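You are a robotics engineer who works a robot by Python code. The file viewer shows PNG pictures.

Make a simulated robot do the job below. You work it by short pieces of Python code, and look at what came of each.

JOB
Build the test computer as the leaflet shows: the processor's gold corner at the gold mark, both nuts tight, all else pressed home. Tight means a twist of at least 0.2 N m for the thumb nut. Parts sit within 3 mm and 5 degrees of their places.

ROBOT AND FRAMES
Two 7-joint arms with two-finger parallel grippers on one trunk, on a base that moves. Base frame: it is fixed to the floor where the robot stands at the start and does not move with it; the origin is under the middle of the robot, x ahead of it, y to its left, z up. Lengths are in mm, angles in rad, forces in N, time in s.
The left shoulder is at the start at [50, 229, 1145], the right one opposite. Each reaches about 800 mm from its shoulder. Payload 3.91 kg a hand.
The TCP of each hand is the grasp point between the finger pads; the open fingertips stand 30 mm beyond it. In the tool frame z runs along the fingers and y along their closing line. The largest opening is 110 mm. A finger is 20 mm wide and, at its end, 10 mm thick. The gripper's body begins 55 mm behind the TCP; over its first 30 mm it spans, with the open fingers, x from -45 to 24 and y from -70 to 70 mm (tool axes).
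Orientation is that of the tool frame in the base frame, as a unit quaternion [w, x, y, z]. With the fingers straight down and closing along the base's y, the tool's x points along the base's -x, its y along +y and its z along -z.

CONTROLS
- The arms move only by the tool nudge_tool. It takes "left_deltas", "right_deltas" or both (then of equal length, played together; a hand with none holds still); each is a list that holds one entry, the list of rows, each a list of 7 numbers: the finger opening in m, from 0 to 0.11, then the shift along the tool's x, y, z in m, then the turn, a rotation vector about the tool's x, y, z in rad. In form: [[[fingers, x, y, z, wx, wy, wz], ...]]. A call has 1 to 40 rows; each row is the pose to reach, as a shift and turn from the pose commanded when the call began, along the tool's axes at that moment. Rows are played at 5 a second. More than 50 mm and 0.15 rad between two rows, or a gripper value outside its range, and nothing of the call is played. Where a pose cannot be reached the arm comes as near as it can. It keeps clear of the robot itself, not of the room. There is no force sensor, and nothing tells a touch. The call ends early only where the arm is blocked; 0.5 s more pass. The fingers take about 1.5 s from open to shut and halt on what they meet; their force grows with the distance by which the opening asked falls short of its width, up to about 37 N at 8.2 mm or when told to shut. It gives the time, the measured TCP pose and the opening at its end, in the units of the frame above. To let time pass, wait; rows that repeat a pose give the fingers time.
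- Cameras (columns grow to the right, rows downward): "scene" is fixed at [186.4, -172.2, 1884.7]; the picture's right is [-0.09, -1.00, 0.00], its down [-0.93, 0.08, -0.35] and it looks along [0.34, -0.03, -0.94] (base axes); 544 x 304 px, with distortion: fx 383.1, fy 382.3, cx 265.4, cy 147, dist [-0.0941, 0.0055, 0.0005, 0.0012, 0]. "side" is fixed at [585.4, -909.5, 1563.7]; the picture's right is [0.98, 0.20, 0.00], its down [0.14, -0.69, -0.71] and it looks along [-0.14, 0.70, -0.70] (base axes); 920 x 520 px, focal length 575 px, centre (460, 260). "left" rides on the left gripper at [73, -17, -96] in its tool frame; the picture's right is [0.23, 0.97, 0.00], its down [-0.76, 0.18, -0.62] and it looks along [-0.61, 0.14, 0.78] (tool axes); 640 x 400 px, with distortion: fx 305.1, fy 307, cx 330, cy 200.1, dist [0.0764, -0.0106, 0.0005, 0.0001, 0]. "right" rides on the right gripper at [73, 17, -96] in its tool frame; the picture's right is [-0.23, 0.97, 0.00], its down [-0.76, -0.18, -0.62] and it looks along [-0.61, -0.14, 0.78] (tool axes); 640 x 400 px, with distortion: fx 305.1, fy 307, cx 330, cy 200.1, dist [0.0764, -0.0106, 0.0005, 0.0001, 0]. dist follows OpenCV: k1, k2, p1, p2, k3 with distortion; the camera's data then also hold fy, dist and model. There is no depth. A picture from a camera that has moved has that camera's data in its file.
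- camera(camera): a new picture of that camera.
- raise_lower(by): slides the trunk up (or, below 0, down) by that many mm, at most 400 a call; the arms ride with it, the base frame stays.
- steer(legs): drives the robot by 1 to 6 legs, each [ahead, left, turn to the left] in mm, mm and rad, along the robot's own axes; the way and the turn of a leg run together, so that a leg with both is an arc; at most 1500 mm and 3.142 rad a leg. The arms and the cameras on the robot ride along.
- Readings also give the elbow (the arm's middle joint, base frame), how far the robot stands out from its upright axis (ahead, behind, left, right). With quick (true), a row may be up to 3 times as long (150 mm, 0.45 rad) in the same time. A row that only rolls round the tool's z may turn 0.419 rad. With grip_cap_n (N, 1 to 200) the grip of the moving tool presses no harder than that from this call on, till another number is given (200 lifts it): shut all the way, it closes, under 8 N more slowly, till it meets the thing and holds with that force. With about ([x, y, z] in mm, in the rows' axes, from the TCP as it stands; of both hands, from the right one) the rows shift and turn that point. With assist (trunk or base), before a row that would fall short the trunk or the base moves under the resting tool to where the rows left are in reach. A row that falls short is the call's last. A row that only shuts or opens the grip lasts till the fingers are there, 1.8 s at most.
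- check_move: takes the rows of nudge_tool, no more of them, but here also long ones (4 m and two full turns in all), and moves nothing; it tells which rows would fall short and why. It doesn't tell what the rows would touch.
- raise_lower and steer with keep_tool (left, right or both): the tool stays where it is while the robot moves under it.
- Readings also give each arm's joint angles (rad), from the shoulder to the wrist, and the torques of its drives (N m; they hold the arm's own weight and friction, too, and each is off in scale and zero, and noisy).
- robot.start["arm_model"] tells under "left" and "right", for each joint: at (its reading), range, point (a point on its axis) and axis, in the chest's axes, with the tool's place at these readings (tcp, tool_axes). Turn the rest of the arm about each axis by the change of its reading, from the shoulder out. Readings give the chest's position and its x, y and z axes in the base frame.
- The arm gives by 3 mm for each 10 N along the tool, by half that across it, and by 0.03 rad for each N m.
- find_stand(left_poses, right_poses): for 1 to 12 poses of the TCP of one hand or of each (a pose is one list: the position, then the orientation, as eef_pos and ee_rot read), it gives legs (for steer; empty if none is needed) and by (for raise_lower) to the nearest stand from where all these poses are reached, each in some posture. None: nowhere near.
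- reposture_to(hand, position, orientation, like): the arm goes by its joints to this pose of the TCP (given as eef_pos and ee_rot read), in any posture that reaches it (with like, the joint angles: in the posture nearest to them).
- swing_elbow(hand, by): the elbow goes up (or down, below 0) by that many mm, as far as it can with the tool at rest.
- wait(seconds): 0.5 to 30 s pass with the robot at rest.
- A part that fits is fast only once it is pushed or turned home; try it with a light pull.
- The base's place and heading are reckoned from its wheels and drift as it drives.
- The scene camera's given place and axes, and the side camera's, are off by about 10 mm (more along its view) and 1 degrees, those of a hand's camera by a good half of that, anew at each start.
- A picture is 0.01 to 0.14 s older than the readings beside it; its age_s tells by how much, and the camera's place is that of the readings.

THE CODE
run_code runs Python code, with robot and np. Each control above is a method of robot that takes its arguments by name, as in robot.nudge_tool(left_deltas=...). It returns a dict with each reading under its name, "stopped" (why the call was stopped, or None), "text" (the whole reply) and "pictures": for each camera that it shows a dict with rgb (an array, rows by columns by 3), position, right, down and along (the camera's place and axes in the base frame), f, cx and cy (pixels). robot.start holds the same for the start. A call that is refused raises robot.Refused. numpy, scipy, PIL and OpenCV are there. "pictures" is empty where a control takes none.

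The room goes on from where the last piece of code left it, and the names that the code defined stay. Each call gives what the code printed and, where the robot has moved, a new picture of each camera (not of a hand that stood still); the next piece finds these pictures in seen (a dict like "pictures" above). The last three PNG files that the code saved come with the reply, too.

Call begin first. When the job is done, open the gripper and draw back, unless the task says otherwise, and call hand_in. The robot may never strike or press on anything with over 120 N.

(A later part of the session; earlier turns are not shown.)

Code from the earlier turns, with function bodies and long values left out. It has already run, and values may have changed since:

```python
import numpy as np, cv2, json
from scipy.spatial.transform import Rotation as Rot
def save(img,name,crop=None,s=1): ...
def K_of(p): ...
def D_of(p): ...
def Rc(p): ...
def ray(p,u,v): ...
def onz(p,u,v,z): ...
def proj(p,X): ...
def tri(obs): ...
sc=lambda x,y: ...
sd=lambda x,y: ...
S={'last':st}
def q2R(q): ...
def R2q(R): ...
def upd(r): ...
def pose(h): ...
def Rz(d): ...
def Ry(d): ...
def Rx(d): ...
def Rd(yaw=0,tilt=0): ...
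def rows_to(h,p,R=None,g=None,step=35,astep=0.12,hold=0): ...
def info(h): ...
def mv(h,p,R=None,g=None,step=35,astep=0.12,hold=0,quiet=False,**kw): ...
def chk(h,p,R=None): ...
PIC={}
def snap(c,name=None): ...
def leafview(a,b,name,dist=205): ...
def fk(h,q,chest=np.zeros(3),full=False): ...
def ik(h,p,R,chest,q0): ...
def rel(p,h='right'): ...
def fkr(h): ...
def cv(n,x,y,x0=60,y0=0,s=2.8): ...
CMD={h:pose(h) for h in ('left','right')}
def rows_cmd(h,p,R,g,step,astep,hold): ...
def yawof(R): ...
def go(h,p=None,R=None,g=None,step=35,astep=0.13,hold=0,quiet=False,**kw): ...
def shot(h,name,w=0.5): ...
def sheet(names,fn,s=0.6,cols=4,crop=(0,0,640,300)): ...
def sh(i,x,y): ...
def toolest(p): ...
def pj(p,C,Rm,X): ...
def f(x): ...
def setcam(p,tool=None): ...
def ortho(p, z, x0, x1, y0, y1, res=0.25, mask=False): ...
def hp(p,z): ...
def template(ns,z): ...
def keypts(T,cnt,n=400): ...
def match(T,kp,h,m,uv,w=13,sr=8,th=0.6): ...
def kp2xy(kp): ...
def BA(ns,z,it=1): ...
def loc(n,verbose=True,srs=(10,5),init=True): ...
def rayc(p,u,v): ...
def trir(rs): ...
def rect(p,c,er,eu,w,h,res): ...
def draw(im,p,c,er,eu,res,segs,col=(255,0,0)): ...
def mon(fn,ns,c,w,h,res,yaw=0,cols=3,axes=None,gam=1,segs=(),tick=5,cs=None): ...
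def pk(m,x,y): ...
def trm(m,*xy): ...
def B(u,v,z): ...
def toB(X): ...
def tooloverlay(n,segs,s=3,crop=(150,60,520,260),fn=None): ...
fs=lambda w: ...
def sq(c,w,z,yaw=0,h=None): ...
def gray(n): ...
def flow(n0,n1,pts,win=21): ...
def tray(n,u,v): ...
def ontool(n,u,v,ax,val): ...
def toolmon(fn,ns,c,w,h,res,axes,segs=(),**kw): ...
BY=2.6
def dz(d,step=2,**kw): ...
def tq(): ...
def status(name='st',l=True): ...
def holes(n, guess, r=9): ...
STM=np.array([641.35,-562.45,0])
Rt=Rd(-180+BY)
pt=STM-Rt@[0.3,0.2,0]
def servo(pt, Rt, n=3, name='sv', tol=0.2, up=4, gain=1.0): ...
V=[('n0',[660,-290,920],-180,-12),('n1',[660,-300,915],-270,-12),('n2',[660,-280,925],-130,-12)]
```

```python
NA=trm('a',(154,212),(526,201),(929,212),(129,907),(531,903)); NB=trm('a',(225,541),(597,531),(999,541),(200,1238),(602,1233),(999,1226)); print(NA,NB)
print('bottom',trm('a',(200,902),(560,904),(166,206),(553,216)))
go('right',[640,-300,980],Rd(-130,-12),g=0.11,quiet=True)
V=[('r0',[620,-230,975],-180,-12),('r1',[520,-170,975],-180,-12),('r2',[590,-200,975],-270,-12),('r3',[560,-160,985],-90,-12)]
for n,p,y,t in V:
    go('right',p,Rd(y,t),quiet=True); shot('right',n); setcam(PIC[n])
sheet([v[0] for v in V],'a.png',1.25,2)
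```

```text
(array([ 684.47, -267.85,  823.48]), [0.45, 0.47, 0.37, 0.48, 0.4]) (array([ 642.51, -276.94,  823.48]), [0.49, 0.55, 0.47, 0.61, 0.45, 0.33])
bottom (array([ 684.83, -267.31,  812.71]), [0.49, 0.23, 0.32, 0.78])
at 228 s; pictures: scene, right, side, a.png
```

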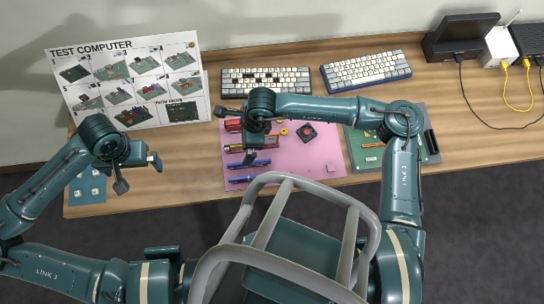

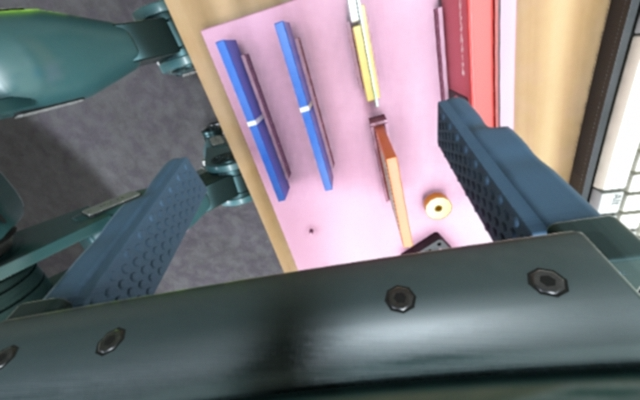

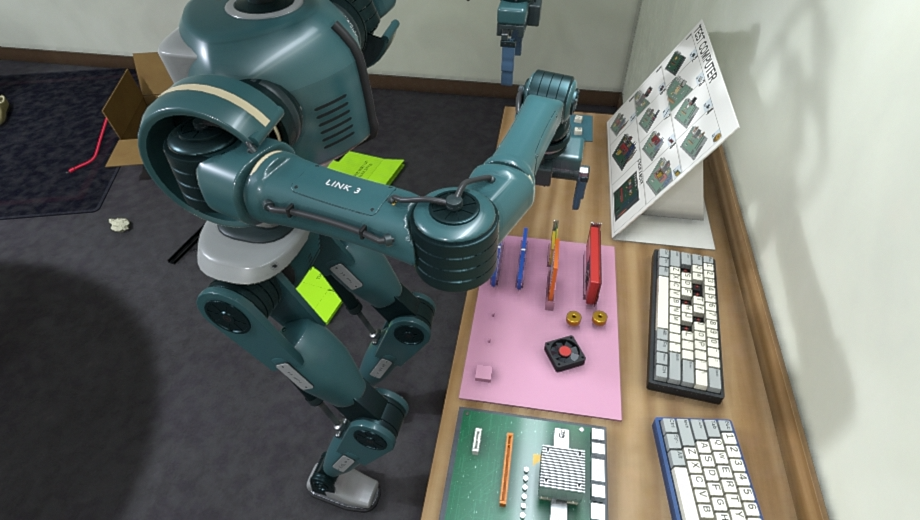

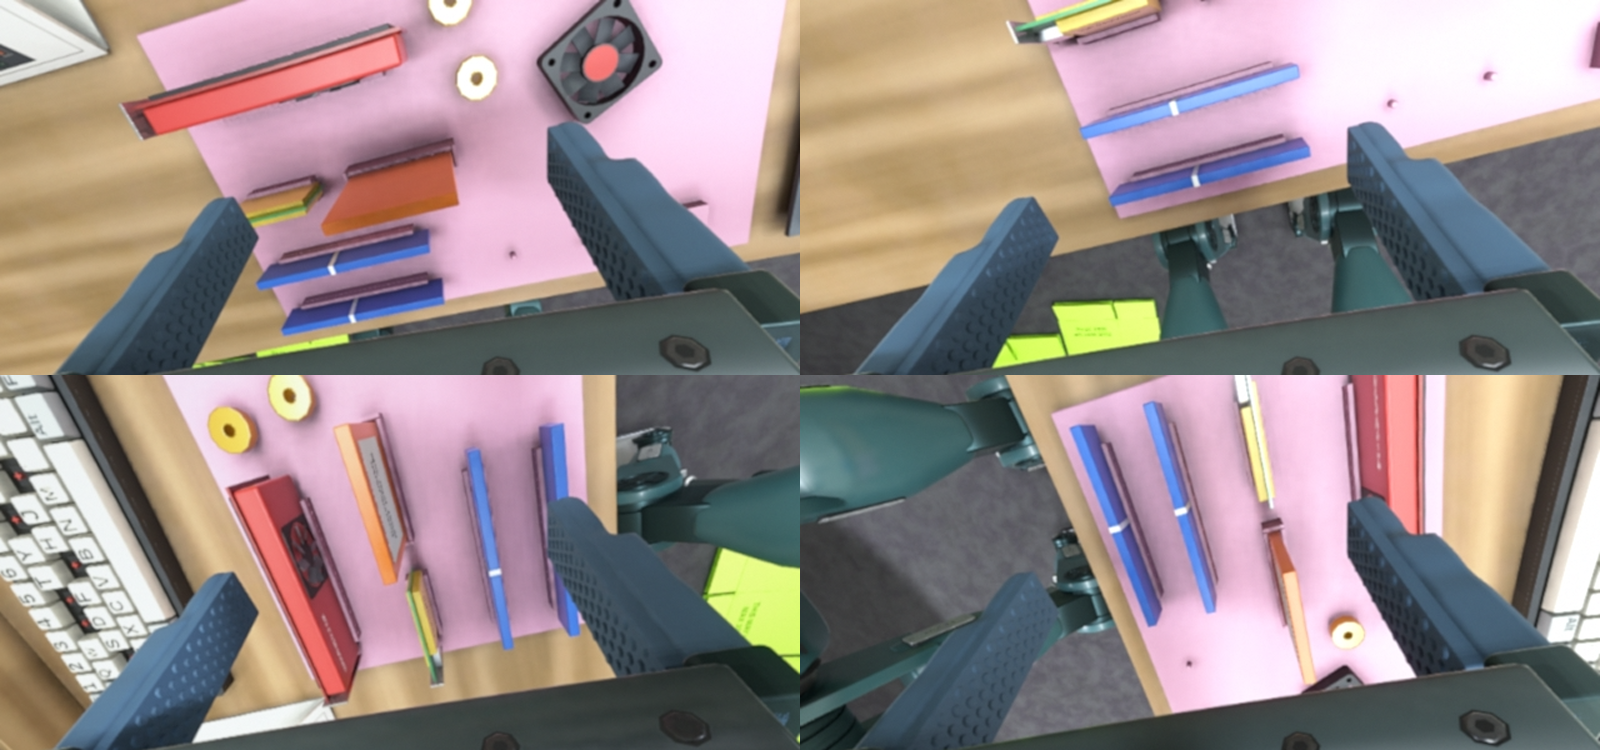

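```python
def shr(names,s,cols,crop=(0,0,640,300)):
    W=int((crop[2]-crop[0])*s);H=int((crop[3]-crop[1])*s)
    def f(*xy):
        rs=[]
        for x,y in xy:
            n=names[int(x//W)+cols*int(y//H)]; rs.append(rayc(PIC[n],crop[0]+(x%W+.5)/s-.5,crop[1]+(y%H+.5)/s-.5))
        return trir(rs)
    return f
f=shr(['r0','r1','r2','r3'],1.25,2)
print('drive -y',f((458,200),(343,429),(1309,684)),'+y',f((324,230),(389,582),(1289,573)))
print('gpu -y',f((402,50),(252,495)),'+y',f((150,123),(337,690)))
print('ramA mark',f((352,317),(1195,180),(1117,526)),'ramB mark',f((333,267),(1174,107),(495,573),(1181,511)))
print('ramA ends',f((443,300),(1308,151),(558,427),(1154,624)),f((283,331),(1112,201),(575,633),(1078,429)))
print('ramB ends',f((429,247),(1297,72),(474,452),(1211,610)),f((259,285),(1082,134),(508,646),(1151,406)))
```

```text
drive -y (array([ 600.34, -252.83,  907.59]), [1.25, 1.54, 0.48]) +y (array([ 598.19, -184.88,  906.57]), [0.39, 0.46, 0.26])
gpu -y (array([ 666.83, -236.11,  865.08]), [3.17, 3.17]) +y (array([ 660.97, -100.76,  869.  ]), [0.56, 0.56])
ramA mark (array([ 497.07, -156.17,  840.46]), [0.56, 0.65, 1.2]) ramB mark (array([ 541.96, -154.67,  841.16]), [1.4, 0.21, 1.78, 0.53])
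ramA ends (array([ 500.43, -228.68,  842.44]), [0.98, 0.27, 1.19, 1.22]) (array([494.79, -98.95, 842.53]), [0.51, 0.52, 0.9, 1.08])
ramB ends (array([ 544.55, -227.08,  839.69]), [0.85, 0.44, 1.06, 0.44]) (array([539.51, -96.88, 842.59]), [0.33, 1.33, 0.29, 1.04])
at 228 s; pictures: none, as the robot has not moved
```

```python
for x,y in [(600,1270),(645,1310),(676,1432),(688,1450),(735,1640),(440,1310),(398,1470),(328,1505),(292,1640)]:
    print(ontool('f0',200+(x+.5)/5-.5,95+(y-1100+.5)/5-.5,0,10),end=' ')
print()
NA0=np.array([684.6,-267.7,823.5]); NB0=np.array([642.6,-276.8,823.5])
go('right',[670,-270,985],Rd(-101),g=0.034,quiet=True)
go('right',NA0*[1,1,0]+[0.7,0.3,900],step=25); 
go('right',NA0*[1,1,0]+[0.7,0.3,866],step=10); p=shot('right','a0'); setcam(p)
def circ(c,r,z,n=24): return [[c[0]+r*np.cos(a),c[1]+r*np.sin(a),z] for a in np.linspace(0,2*np.pi,n+1)]
zt=p['T'][0][2]-823.5; print(zt)
toolmon('a.png',['a0'],[0,0,zt],70,60,0.07,([0,1,0],[1,0,0]),segs=[circ([0,0],12.5,zt),circ([0,0],3.5,zt)],cols=1)
```

```text
[10.    6.85 26.8 ] [10.   10.8  17.96] [10.   13.05 -1.1 ] [10.   13.87 -3.73] [ 10.    16.21 -24.95] [10.   -7.39 25.82] [10.   -8.06  1.34] [ 10.   -13.05  -1.53] [ 10.   -12.95 -16.88] 
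r t231 cmd [ 685.3 -267.4  900. ] yaw -101.0 err [-0.1  1.3 -0.4] fk [-0.3  1.   0.3] rot(mrad) [-4.  2.  2.] w 34.4 stop None
r t232 cmd [ 685.3 -267.4  866. ] yaw -101.0 err [-1.1 -0.1 -0.8] fk [-1.1 -0.1 -0.2] rot(mrad) [-2. -1.  2.] w 34.4 stop None
41.92620000164993
at 233 s; pictures: scene, right, side, a.png
```

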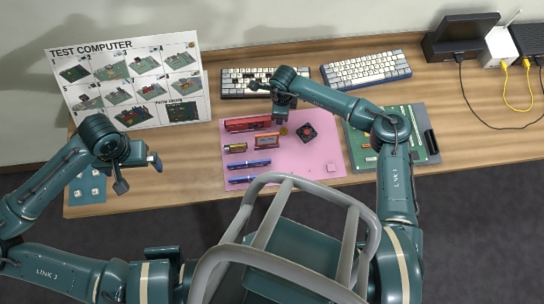

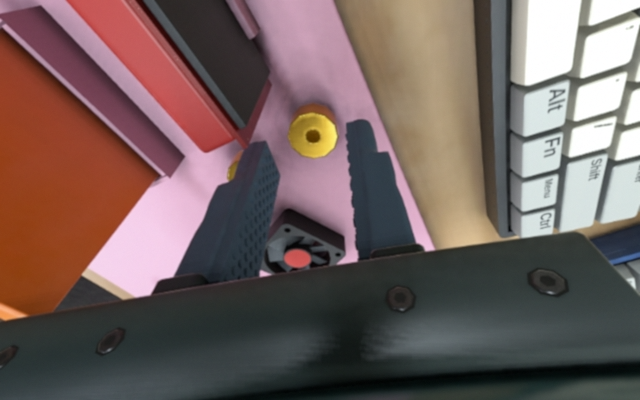

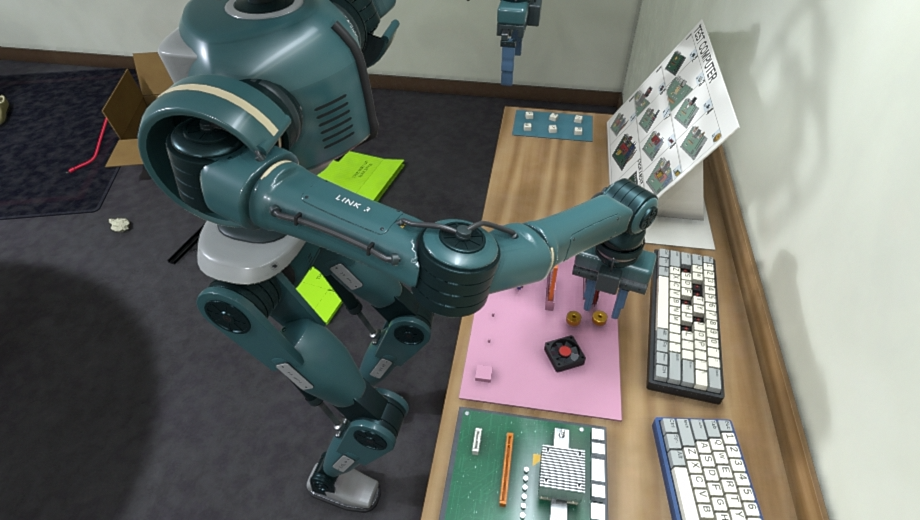

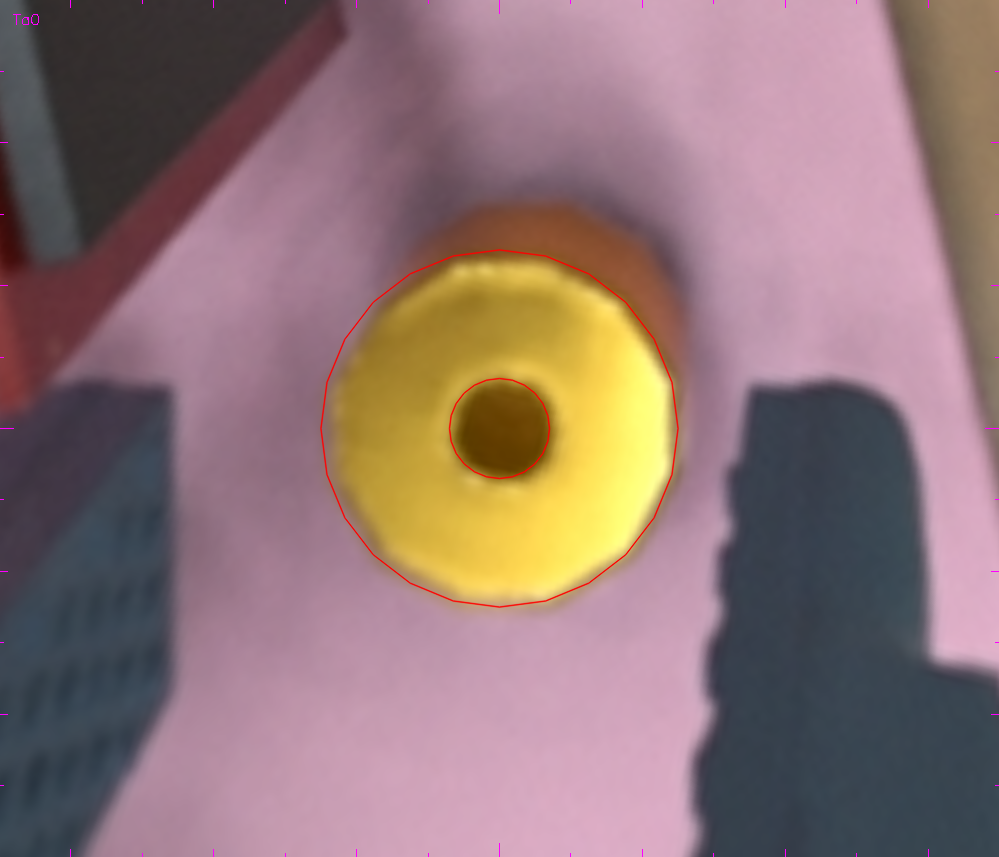

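```python
go('right',g=0.031,quiet=True)
dz(-12,step=6); dz(-12.5,step=4); p=shot('right','a1'); setcam(p); print(p['T'][0],tq())
go('right',g=0.0,grip_cap_n=20); shot('right','a2')
dz(15,step=5); shot('right','a3')
zt=p['T'][0][2]-823.5; print(zt)
toolmon('a.png',['a1','a2','a3'],[0,0,zt],50,50,0.1,([0,1,0],[1,0,0]),segs=[circ([0,0],12.5,zt),circ([0,0],3.5,zt)],cols=3)
```

```text
[ 684.32 -267.69  841.3 ] [18.48 -0.31  5.3   0.87 -0.02 -0.05 -0.01]
r t237 cmd [ 685.3 -267.4  841.5] yaw -101.0 err [-1.6  0.5 -0.7] fk [-1.2 -0.  -0.2] rot(mrad) [-2. -1.  2.] w 22.6 stop None
17.7967169958323
at 239 s; pictures: scene, right, side, a.png
```

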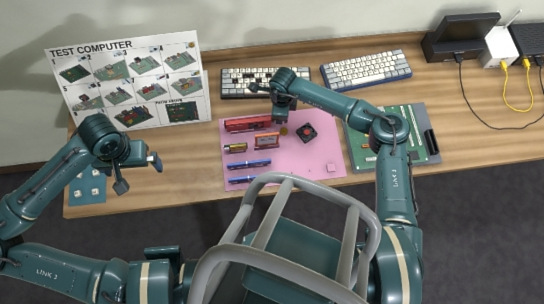

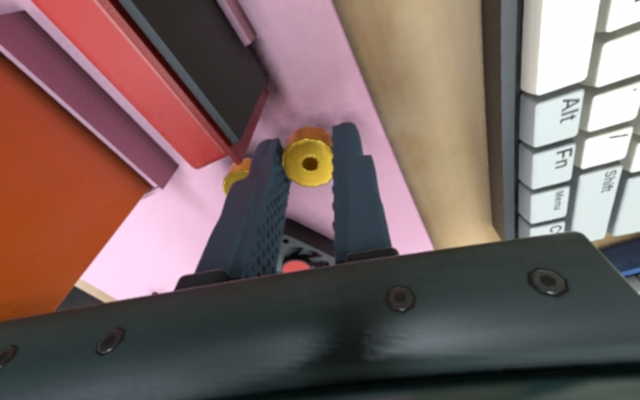

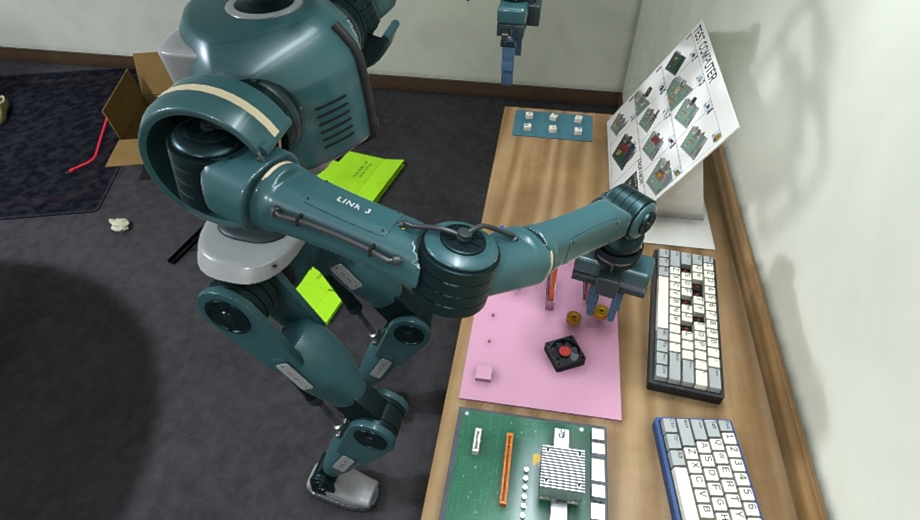

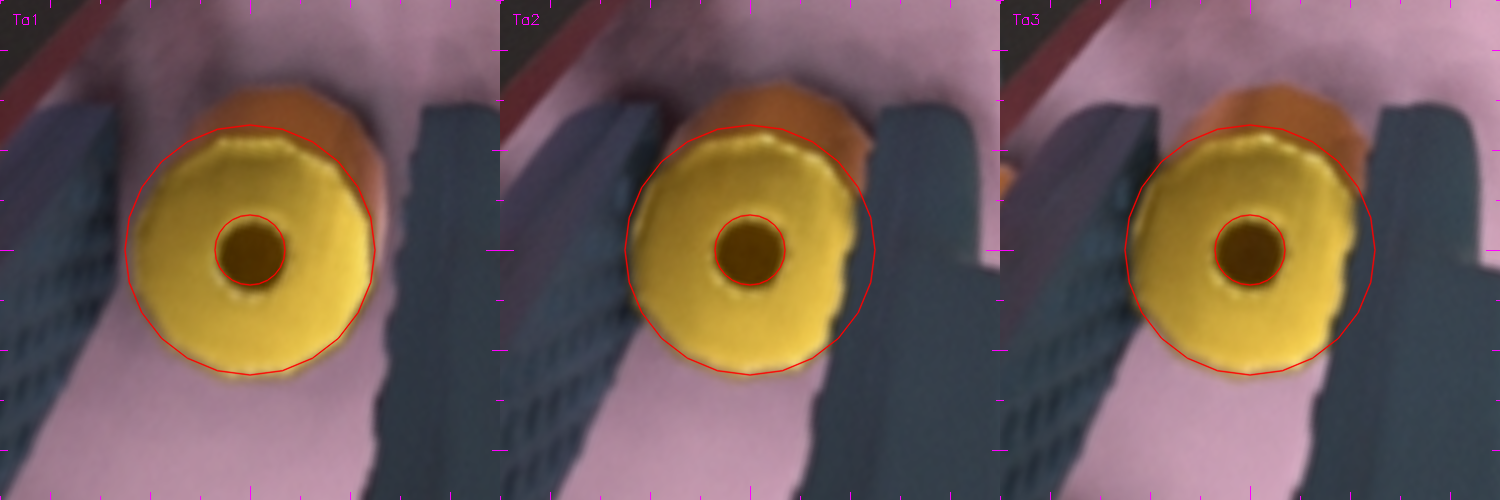

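```python
ST1=np.array([638.6,-500.55,0]); ST2=np.array([644.1,-624.25,0])
go('right',CMD['right'][0]*[1,1,0]+[0,0,930],step=20,quiet=True)
go('right',[660,-400,940],quiet=True)
Rt=Rd(-5); pt=ST1-Rt@[-0.3,0.1,0]
go('right',pt+[0.4,0.4,925],Rd(-5.2)); print(S['last']['right_joint angles'])
go('right',pt+[0.4,0.4,889],step=8,quiet=True)
servo(pt+[0,0,888],Rt)
save(PIC['sv']['rgb'],'a.png',(200,60,440,220),5)
```

```text
r t244 cmd [ 638.7 -500.2  925. ] yaw -5.2 err [-0.7  0.4 -2.2] fk [ 0.2  0.4 -1.2] rot(mrad) [-2.  0.  1.] w 22.6 stop None
[1.562, 0.948, -1.693, 1.578, -1.574, 1.442, -2.419]
 servo err [-0.18  0.12 -1.05] [-2.1 -2.1  1.9]
 servo err [-0.21  0.1   0.09] [-1.6 -3.3  1.8]
 servo err [0.18 0.07 0.39] [-0.8  5.6 -7.2]
 servo err [-0.08 -0.25 -0.8 ] [ 1.1 -2.1 -1.2]
at 252 s; pictures: scene, right, side, a.png
```

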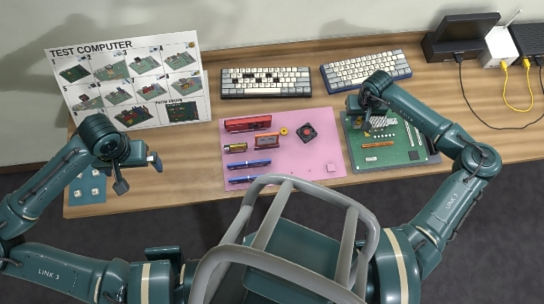

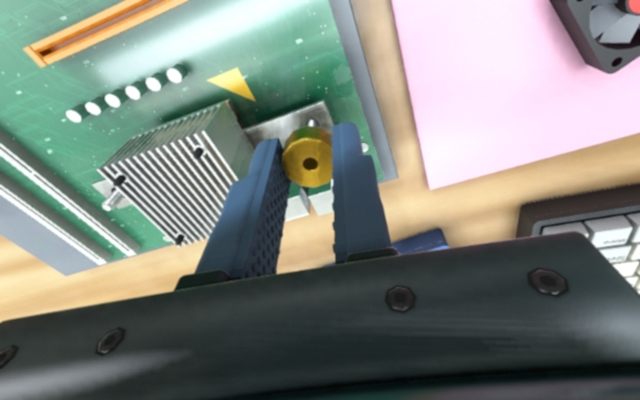

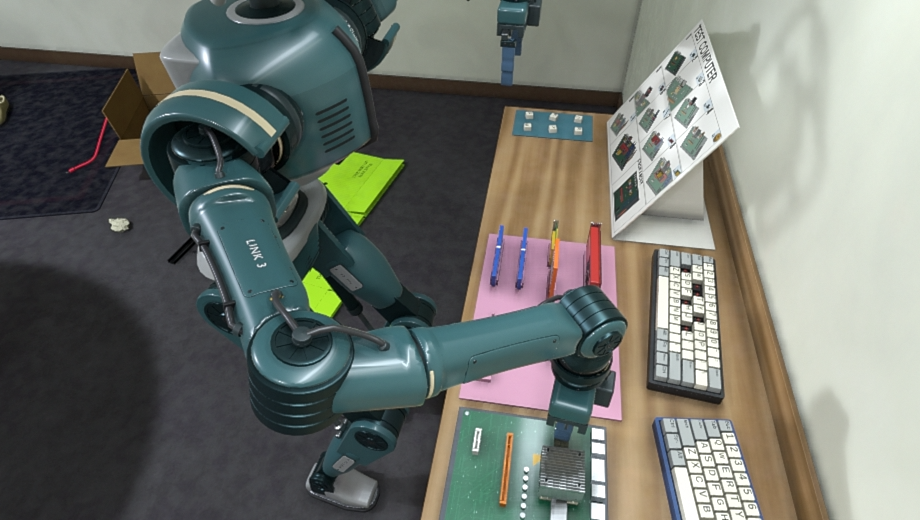

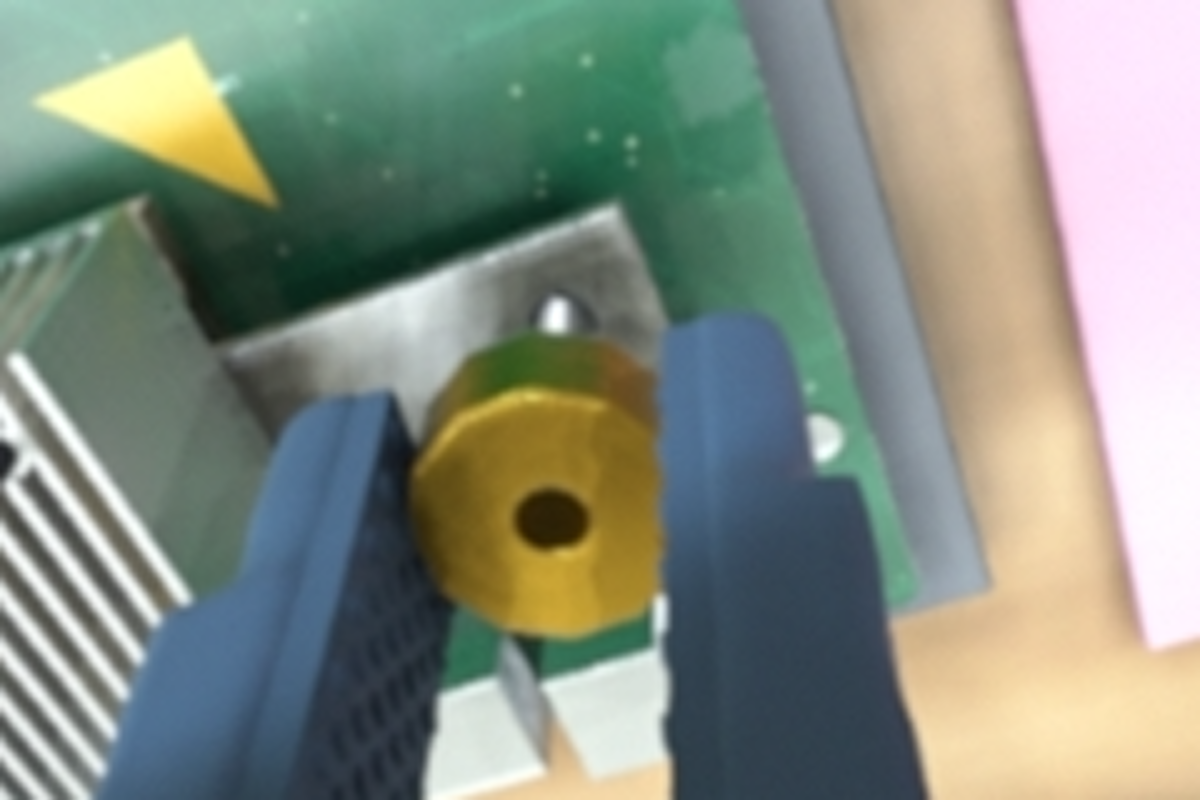

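```python
def lower_until(lagmax,stepd=-2,zmin=0,name='st'):
    while CMD['right'][0][2]+stepd>=zmin:
        dz(stepd); status(name)
        if PIC[name]['T'][0][2]-CMD['right'][0][2]>lagmax: return True
    return False
lower_until(1.3,-1.5,868)
save(PIC['st']['rgb'],'a.png',(200,60,440,220),5)
```

```text
cmd z 886.9 tcp [ 638.52 -500.36  887.03] vis lag [ 0.03 -0.43  0.11] tilt [-3.2 -2.3] yaw -4.94 w 22.6 tq [14.83  0.15  6.31  0.67  0.05 -0.01 -0.01]
cmd z 885.4 tcp [ 638.58 -500.34  885.81] vis lag [ 0.1  -0.41  0.39] tilt [-3.4 -2.4] yaw -4.97 w 22.6 tq [15.01  0.24  6.24  0.58 -0.01  0.    0.03]
cmd z 883.9 tcp [ 638.47 -500.3   883.82] vis lag [-0.01 -0.37 -0.1 ] tilt [-2.5 -1.5] yaw -4.94 w 22.6 tq [15.1   0.74  6.49  0.67  0.01 -0.01  0.03]
cmd z 882.4 tcp [ 638.39 -501.34  882.61] vis lag [-0.09 -1.41  0.19] tilt [-2.7 -1.6] yaw -4.95 w 22.6 tq [14.97  0.9   6.34  0.66  0.01 -0.01 -0.01]
cmd z 880.9 tcp [ 638.43 -500.94  880.99] vis lag [-0.05 -1.01  0.07] tilt [-2.6 -1.8] yaw -4.94 w 22.6 tq [15.05  1.15  6.28  0.43  0.02  0.01 -0.03]
cmd z 879.4 tcp [ 638.47 -501.03  879.4 ] vis lag [-0.01 -1.1  -0.02] tilt [-2.9 -1.6] yaw -4.94 w 22.6 tq [15.14  0.1   6.33  0.73  0.    0.02  0.01]
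cmd z 877.9 tcp [ 638.49 -500.95  878.14] vis lag [ 0.01 -1.02  0.22] tilt [-2.5 -2. ] yaw -4.95 w 22.6 tq [15.19  0.77  5.92  0.88  0.02  0.01 -0.04]
cmd z 876.4 tcp [ 638.46 -500.95  876.84] vis lag [-0.02 -1.02  0.42] tilt [-2.1 -2.2] yaw -4.95 w 22.6 tq [15.16  0.69  6.13  0.48  0.01  0.02 -0.04]
cmd z 874.9 tcp [ 638.57 -500.84  874.36] vis lag [ 0.09 -0.91 -0.56] tilt [-3.2 -4. ] yaw -4.97 w 22.6 tq [15.23  0.94  6.37  0.37  0.01  0.03 -0.05]
cmd z 873.4 tcp [ 638.46 -500.69  873.46] vis lag [-0.02 -0.76  0.03] tilt [-2.2 -2. ] yaw -4.93 w 22.6 tq [15.    1.22  6.08  0.25 -0.11  0.1   0.01]
cmd z 871.9 tcp [ 638.49 -500.69  873.3 ] vis lag [ 0.01 -0.76  1.38] tilt [-1.8 -3.2] yaw -4.95 w 22.6 tq [13.66  0.55  5.56  0.8   0.01 -0.05  0.  ]
at 263 s; pictures: scene, right, side, a.png
```

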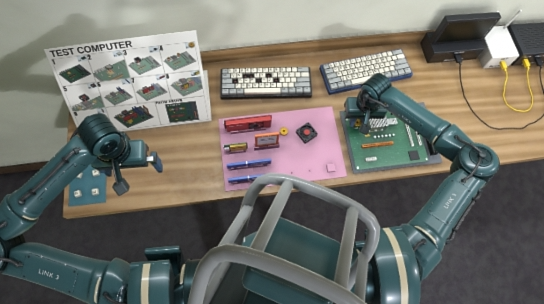

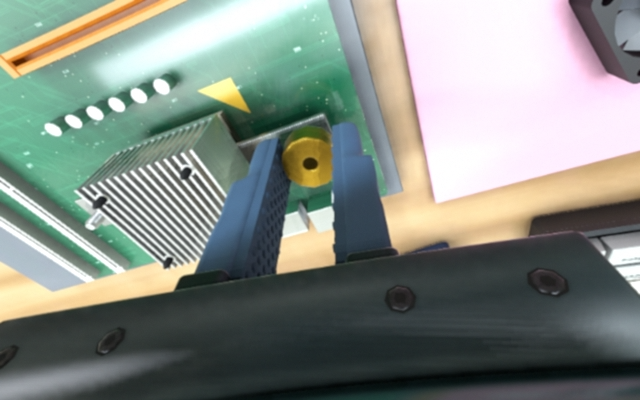

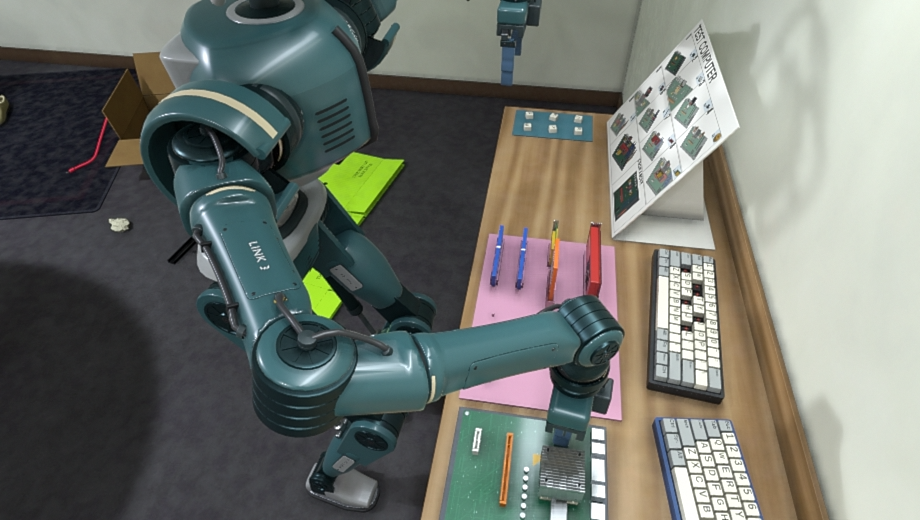

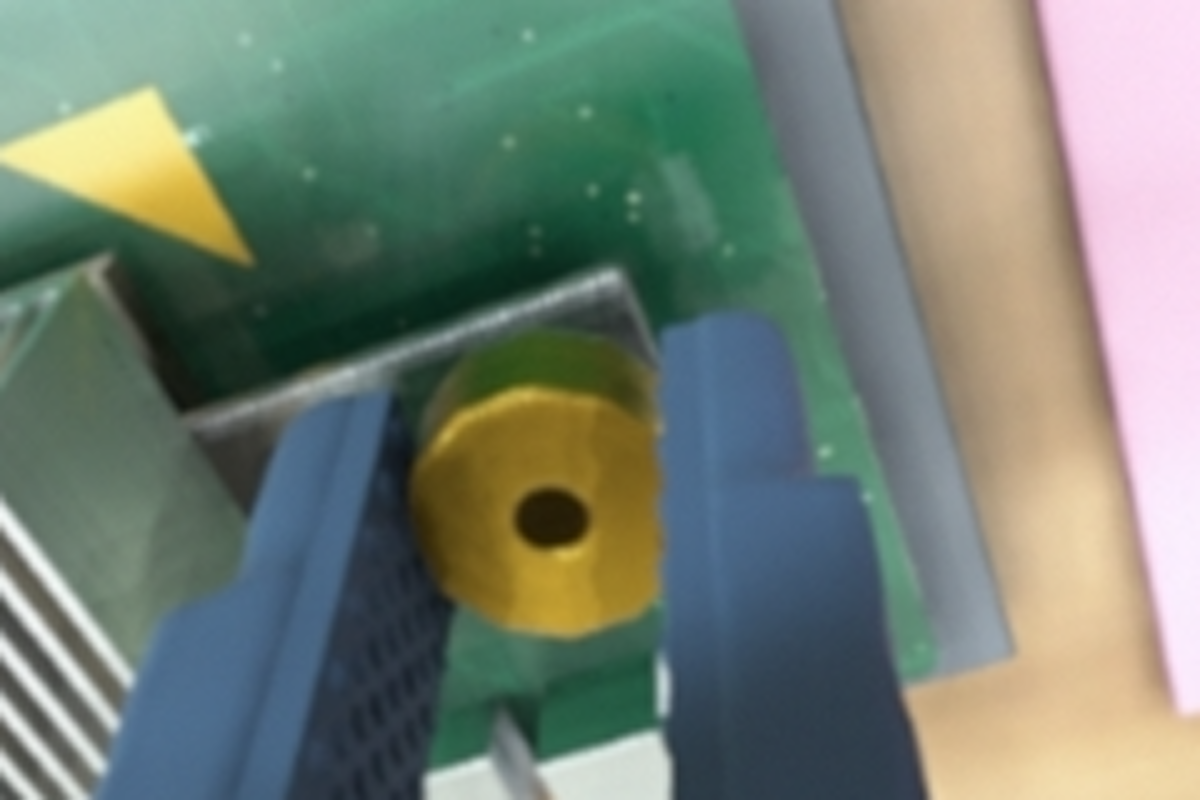

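```python
def turn(deg,dzz=0,astep=0.13,**kw):
    return go('right',CMD['right'][0]+[0,0,dzz],Rz(deg)@CMD['right'][1],astep=astep,quiet=True,**kw)
def q7(): return S['last']['right_joint angles'][6]
def screw(maxdeg=320,stepdeg=40,pitch=1.0,tmax=0.12):
    done=0
    while done<maxdeg and q7()+np.radians(stepdeg)<2.9:
        turn(-stepdeg,-pitch*stepdeg/360); done+=stepdeg; status(); 
        if abs(tq()[6])>tmax: print('torque',tq()[6]); return True
    return False
screw(); print(q7())
save(PIC['st']['rgb'],'a.png',(200,60,440,220),5)
```

```text
cmd z 871.8 tcp [ 638.43 -500.49  873.64] vis lag [-0.05 -0.56  1.83] tilt [-0.4  0.3] yaw -45.18 w 22.6 tq [12.53  0.46  5.14  0.83  0.03 -0.2   0.06]
cmd z 871.7 tcp [ 638.57 -500.42  873.1 ] vis lag [ 0.09 -0.49  1.4 ] tilt [-2.1 -0. ] yaw -85.35 w 22.6 tq [11.71  0.76  4.54  1.46  0.48  0.3   0.04]
cmd z 871.6 tcp [ 638.72 -500.37  873.02] vis lag [ 0.24 -0.44  1.43] tilt [-0.1  0.5] yaw -125.34 w 22.6 tq [12.63  0.91  4.76  1.41  0.42  0.43 -0.02]
cmd z 871.5 tcp [ 638.7  -500.48  872.82] vis lag [ 0.22 -0.55  1.35] tilt [0.3 0.2] yaw -165.18 w 22.6 tq [11.11  1.15  4.1   1.79  0.68  0.43  0.02]
cmd z 871.4 tcp [ 638.64 -500.57  872.69] vis lag [ 0.16 -0.64  1.32] tilt [ 6.4 -3.3] yaw 154.67 w 22.6 tq [12.16  0.27  4.87  2.48  0.66  0.32  0.01]
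cmd z 871.3 tcp [ 638.6  -500.66  872.73] vis lag [ 0.12 -0.73  1.48] tilt [ 7.8 -4.2] yaw 114.51 w 22.6 tq [12.21 -0.16  4.77  2.37  0.82  0.33 -0.04]
cmd z 871.1 tcp [ 638.74 -500.78  872.48] vis lag [ 0.26 -0.85  1.34] tilt [ 2.6 -4.6] yaw 74.57 w 22.6 tq [12.81 -0.35  5.32  1.51  0.46 -0.15 -0.06]
2.47
at 277 s; pictures: scene, right, side, a.png
```

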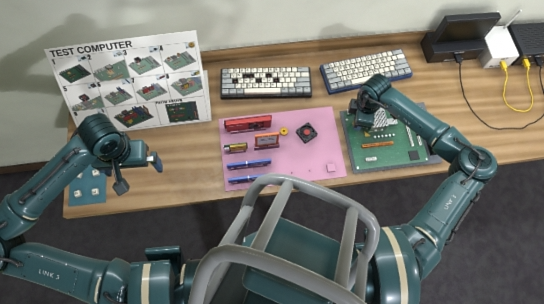

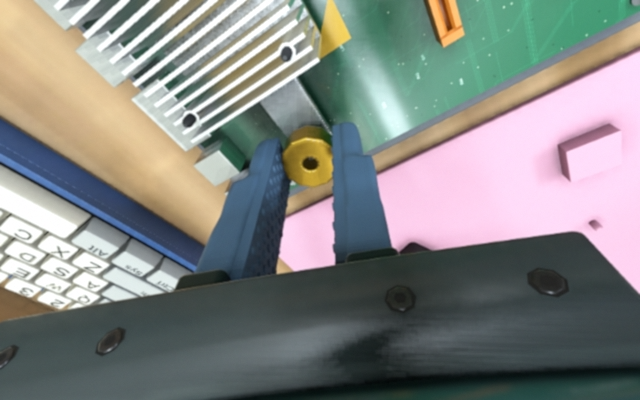

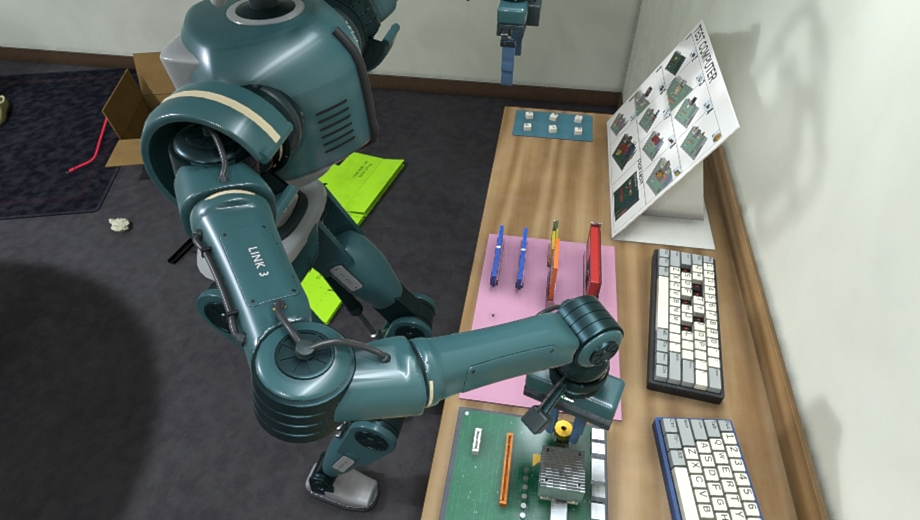

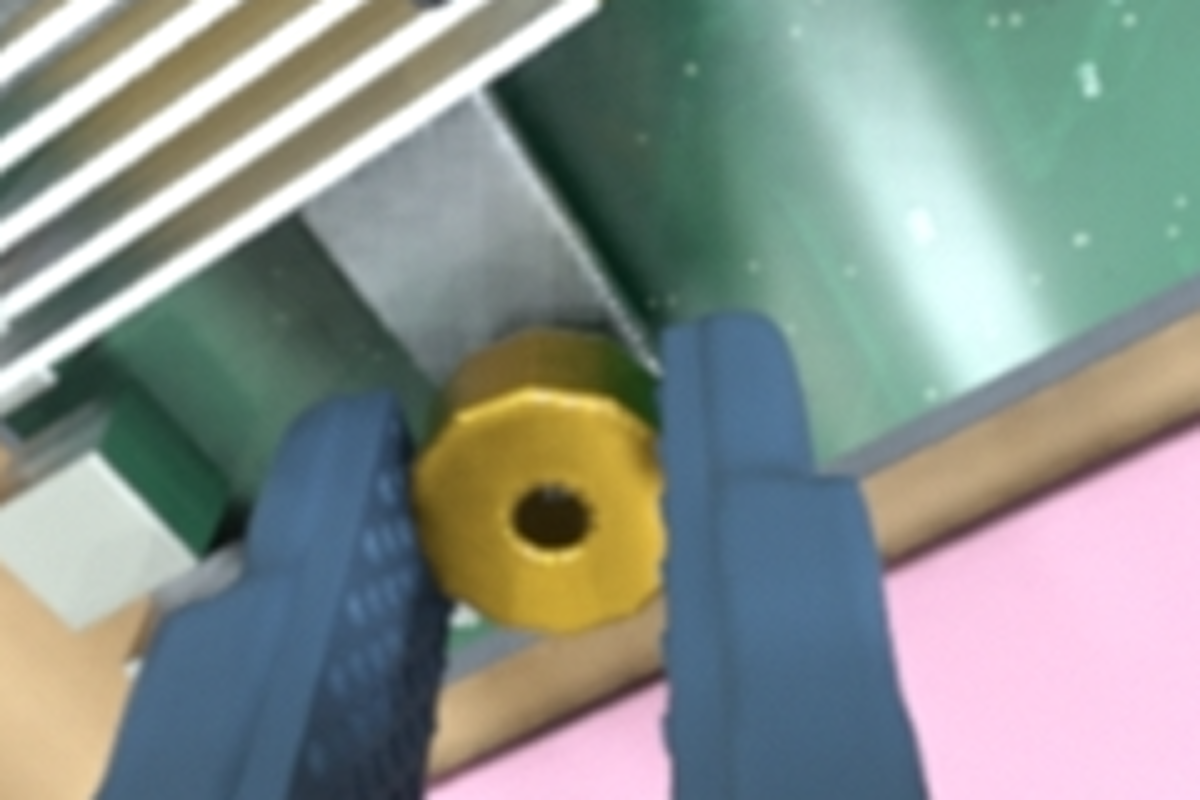

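```python
def rewind(deg=270,g=0.030):
    go('right',g=g,quiet=True)
    k=int(np.ceil(deg/135))
    for i in range(k): turn(deg/k)
    status()
dz(1.0); rewind(270)
go('right',g=0.0,grip_cap_n=20); status()
r=screw(stepdeg=30); print(r,q7())
```

```text
cmd z 872.1 tcp [ 638.2  -500.65  871.83] vis lag [-0.28 -0.72 -0.31] tilt [-0.3 -4. ] yaw -15.00 w 29.5 tq [14.53  1.32  5.93  0.52 -0.02  0.02  0.02]
r t288 cmd [ 638.5 -499.9  872.1] yaw -15.4 err [ 0.   0.4 -0.8] fk [-0.9 -0.9  0.2] rot(mrad) [ 2. -3.  6.] w 22.5 stop None
cmd z 872.1 tcp [ 638.2  -500.58  871.91] vis lag [-0.28 -0.65 -0.23] tilt [ 0.2 -3.5] yaw -15.00 w 22.5 tq [14.86  1.12  6.04  0.48 -0.01 -0.02 -0.02]
cmd z 872.1 tcp [ 638.32 -500.39  871.97] vis lag [-0.16 -0.46 -0.09] tilt [-1.1 -2.2] yaw -45.33 w 22.5 tq [14.69  1.44  5.76  0.8   0.05 -0.01 -0.07]
cmd z 872.0 tcp [ 638.49 -500.15  871.93] vis lag [ 0.01 -0.22 -0.05] tilt [-0.9 -2.3] yaw -75.32 w 22.5 tq [14.72  1.24  5.71  0.64  0.04  0.12 -0.05]
cmd z 871.9 tcp [ 638.64 -500.2   871.54] vis lag [ 0.16 -0.27 -0.35] tilt [-2.1 -1.5] yaw -105.09 w 22.5 tq [14.23  1.44  6.08  1.51  0.38  0.4   0.  ]
cmd z 871.8 tcp [ 638.84 -500.31  871.31] vis lag [ 0.36 -0.38 -0.5 ] tilt [-1.9 -1.2] yaw -135.08 w 22.5 tq [13.89  1.16  5.32  1.97  0.49  0.52  0.02]
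cmd z 871.7 tcp [ 638.92 -500.53  871.37] vis lag [ 0.44 -0.6  -0.35] tilt [1.8 3.9] yaw -165.15 w 22.5 tq [14.15  1.33  5.64  1.57  0.47  0.53  0.04]
cmd z 871.6 tcp [ 639.06 -500.75  871.32] vis lag [ 0.58 -0.82 -0.32] tilt [5.2 2.3] yaw 164.74 w 22.5 tq [13.82  1.54  5.66  1.42  0.43  0.51 -0.01]
cmd z 871.6 tcp [ 638.83 -500.73  871.09] vis lag [ 0.35 -0.8  -0.47] tilt [ 5.8 -0.6] yaw 134.97 w 22.5 tq [13.64 -0.01  5.57  2.69  0.76  0.36  0.02]
cmd z 871.5 tcp [ 638.63 -500.92  871.29] vis lag [ 0.15 -0.99 -0.19] tilt [ 8.  -2.3] yaw 104.55 w 22.5 tq [13.89  0.71  5.75  2.61  0.57  0.31  0.05]
cmd z 871.4 tcp [ 638.6  -500.91  871.16] vis lag [ 0.12 -0.98 -0.23] tilt [ 5.9 -3.8] yaw 74.75 w 22.5 tq [14.09 -0.42  6.2   2.13  0.5  -0.21 -0.02]
False 2.471
at 305 s; pictures: scene, side
```

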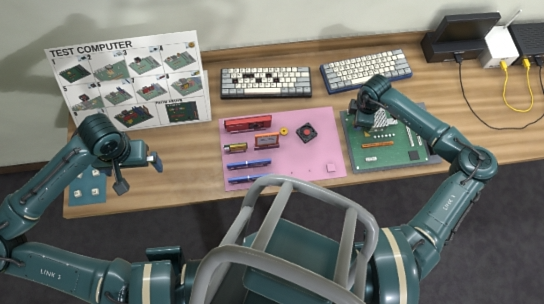

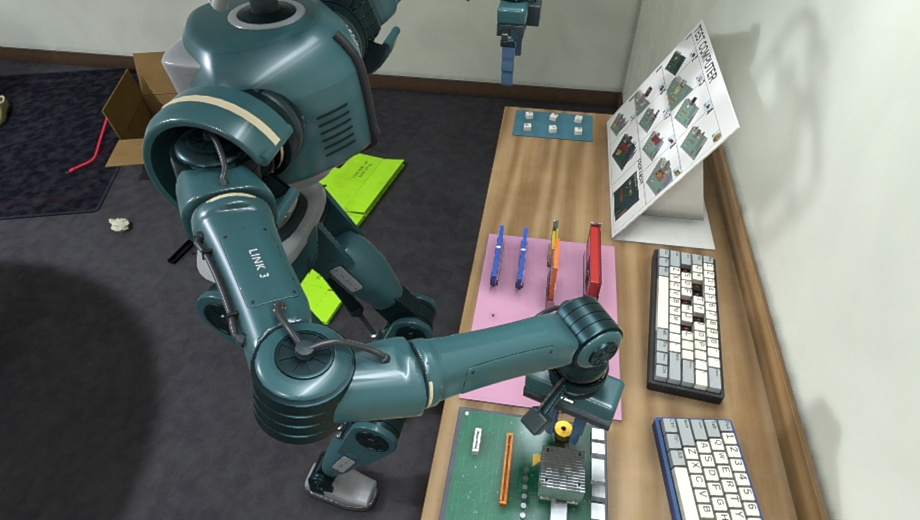

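```python
for k in range(2):
    rewind(270); go('right',g=0.0,grip_cap_n=20,quiet=True); status()
    r=screw(stepdeg=15 if k else 30); print(r,q7())
    if r: break
save(PIC['st']['rgb'],'a.png',(200,60,440,220),5)
```

```text
cmd z 871.4 tcp [ 638.02 -500.43  871.32] vis lag [-0.46 -0.5  -0.08] tilt [0.6 0.6] yaw -15.04 w 30.1 tq [14.62  0.82  6.14  0.27  0.02 -0.03  0.04]
cmd z 871.4 tcp [ 637.92 -500.59  871.26] vis lag [-0.56 -0.66 -0.13] tilt [0.8 0.1] yaw -15.08 w 22.6 tq [14.66  0.35  6.2   0.49 -0.01  0.   -0.02]
cmd z 871.3 tcp [ 638.12 -500.23  871.16] vis lag [-0.36 -0.3  -0.15] tilt [0.3 0.1] yaw -45.40 w 22.6 tq [14.93  2.44  5.79 -0.86 -0.42  0.38  0.02]
cmd z 871.2 tcp [ 638.53 -500.01  871.22] vis lag [ 0.05 -0.08 -0.01] tilt [-2.9  3. ] yaw -75.44 w 22.6 tq [14.55  3.4   5.67 -0.46 -0.46  0.42  0.02]
cmd z 871.1 tcp [ 638.66 -500.12  870.77] vis lag [ 0.18 -0.19 -0.38] tilt [-0.1  5.3] yaw -105.47 w 22.6 tq [14.01  2.83  5.43 -0.51 -0.01  0.87 -0.03]
cmd z 871.1 tcp [ 639.07 -500.37  870.74] vis lag [ 0.59 -0.44 -0.32] tilt [-0.7  6.8] yaw -135.19 w 22.6 tq [14.11  1.56  5.48  1.08  0.22  0.66  0.01]
cmd z 871.0 tcp [ 638.97 -500.5   870.75] vis lag [ 0.49 -0.57 -0.23] tilt [4.1 5.4] yaw -165.34 w 22.6 tq [13.18  1.9   5.35  1.03  0.3   0.76 -0.04]
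cmd z 870.9 tcp [ 639.22 -500.82  870.67] vis lag [ 0.74 -0.89 -0.22] tilt [3.9 4.1] yaw 164.69 w 22.6 tq [13.68  1.32  5.26  0.63  0.28  0.79  0.  ]
cmd z 870.8 tcp [ 638.96 -500.87  870.33] vis lag [ 0.48 -0.95 -0.48] tilt [ 4.1 -0.7] yaw 134.42 w 22.6 tq [13.25  0.08  5.29  2.02  0.69  0.53 -0.01]
cmd z 870.7 tcp [ 638.65 -501.23  870.51] vis lag [ 0.17 -1.3  -0.22] tilt [9.3 2.3] yaw 104.40 w 22.6 tq [13.53  1.53  5.38  2.35  0.46  0.39  0.  ]
cmd z 870.6 tcp [ 638.54 -500.99  870.48] vis lag [ 0.06 -1.06 -0.17] tilt [ 5.9 -4. ] yaw 74.62 w 22.6 tq [13.88 -0.73  6.08  1.94  0.49 -0.24  0.  ]
False 2.47
cmd z 870.6 tcp [ 638.22 -500.23  870.53] vis lag [-0.26 -0.3  -0.11] tilt [-0.3 -1.3] yaw -15.07 w 29.7 tq [14.73  0.34  6.2   0.29  0.    0.01  0.05]
cmd z 870.6 tcp [ 638.14 -500.58  870.47] vis lag [-0.34 -0.65 -0.18] tilt [-0.8 -2.5] yaw -15.10 w 22.8 tq [14.71  0.21  6.31  0.45  0.   -0.08  0.01]
cmd z 870.6 tcp [ 638.2  -500.42  870.53] vis lag [-0.28 -0.5  -0.07] tilt [-1.3 -1.8] yaw -30.09 w 22.8 tq [14.92  0.68  6.03  0.53  0.   -0.03 -0.07]
cmd z 870.6 tcp [ 638.29 -500.32  870.36] vis lag [-0.19 -0.39 -0.2 ] tilt [-2.1 -1.9] yaw -45.17 w 22.8 tq [14.86  0.7   5.89  0.5  -0.02  0.05 -0.07]
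cmd z 870.5 tcp [ 638.38 -500.24  870.22] vis lag [-0.11 -0.31 -0.3 ] tilt [-2.9 -1.5] yaw -60.13 w 22.8 tq [14.82  1.09  6.12  0.75  0.04  0.   -0.03]
cmd z 870.5 tcp [ 638.48 -500.1   870.44] vis lag [-0.   -0.17 -0.04] tilt [-1.5 -0.9] yaw -75.11 w 22.8 tq [14.66  0.83  5.78  0.57  0.02  0.06 -0.06]
cmd z 870.4 tcp [ 638.68 -500.14  870.29] vis lag [ 0.2  -0.21 -0.14] tilt [-2.2  0.5] yaw -90.13 w 22.8 tq [14.71  3.27  5.73 -0.44 -0.47  0.4   0.01]
cmd z 870.4 tcp [ 638.7  -500.15  870.05] vis lag [ 0.22 -0.22 -0.35] tilt [-2.4 -0.1] yaw -105.23 w 22.8 tq [14.23  1.89  5.6   0.69  0.14  0.6  -0.01]
cmd z 870.4 tcp [ 638.78 -500.27  870.1 ] vis lag [ 0.3  -0.34 -0.25] tilt [-0.7  2.1] yaw -120.22 w 22.8 tq [14.28  2.07  5.78  1.15  0.19  0.52 -0.01]
cmd z 870.3 tcp [ 638.84 -500.35  869.69] vis lag [ 0.36 -0.42 -0.62] tilt [0.1 0.7] yaw -135.23 w 22.8 tq [13.99  1.68  5.7   1.04  0.34  0.58  0.01]
cmd z 870.3 tcp [ 638.85 -500.34  869.74] vis lag [ 0.37 -0.41 -0.53] tilt [1.7 0.7] yaw -150.07 w 22.8 tq [14.1   2.16  5.43  1.43  0.27  0.51  0.03]
cmd z 870.2 tcp [ 638.93 -500.45  869.83] vis lag [ 0.45 -0.52 -0.4 ] tilt [2.1 0.8] yaw -165.36 w 22.8 tq [13.61  1.79  5.4   1.46  0.37  0.61  0.02]
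cmd z 870.2 tcp [ 638.99 -500.6   869.82] vis lag [ 0.51 -0.67 -0.37] tilt [3.7 0.4] yaw 179.63 w 22.8 tq [13.48  1.58  5.15  1.17  0.28  0.76  0.04]
cmd z 870.1 tcp [ 639.02 -500.79  869.8 ] vis lag [ 0.53 -0.86 -0.35] tilt [5.2 3.8] yaw 164.67 w 22.8 tq [13.81  1.64  5.6   1.11  0.33  0.62 -0.04]
cmd z 870.1 tcp [ 638.89 -500.83  869.86] vis lag [ 0.41 -0.9  -0.25] tilt [7.6 0.4] yaw 149.60 w 22.8 tq [13.45  0.31  5.48  2.16  0.57  0.3   0.03]
cmd z 870.1 tcp [ 638.94 -500.89  869.72] vis lag [ 0.46 -0.96 -0.34] tilt [4.6 2.1] yaw 134.59 w 22.8 tq [14.3   1.29  6.23  2.06  0.77  0.36 -0.02]
cmd z 870.0 tcp [ 638.81 -501.    869.87] vis lag [ 0.33 -1.07 -0.15] tilt [7.  0.3] yaw 119.49 w 22.8 tq [14.12  0.93  5.86  2.74  0.62  0.44  0.06]
cmd z 870.0 tcp [ 638.69 -501.05  869.75] vis lag [ 0.21 -1.12 -0.23] tilt [ 7.2 -0.4] yaw 104.60 w 22.8 tq [14.36  0.58  5.91  2.61  0.62  0.44  0.03]
cmd z 869.9 tcp [ 638.67 -500.98  869.78] vis lag [ 0.19 -1.05 -0.15] tilt [ 5.8 -3.2] yaw 89.70 w 22.8 tq [15.6  -1.09  7.02  1.91  0.47 -0.2  -0.09]
cmd z 869.9 tcp [ 638.56 -500.87  869.55] vis lag [ 0.08 -0.94 -0.34] tilt [ 3.8 -4.6] yaw 74.89 w 22.8 tq [15.87 -1.14  7.07  2.19  0.37 -0.43  0.04]
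cmd z 869.9 tcp [ 638.6  -500.97  869.55] vis lag [ 0.12 -1.04 -0.31] tilt [ 1.  -4.4] yaw 59.62 w 22.8 tq [15.9  -1.34  7.04  2.18  0.33 -0.39  0.07]
False 2.735
at 370 s; pictures: scene, right, side, a.png
```

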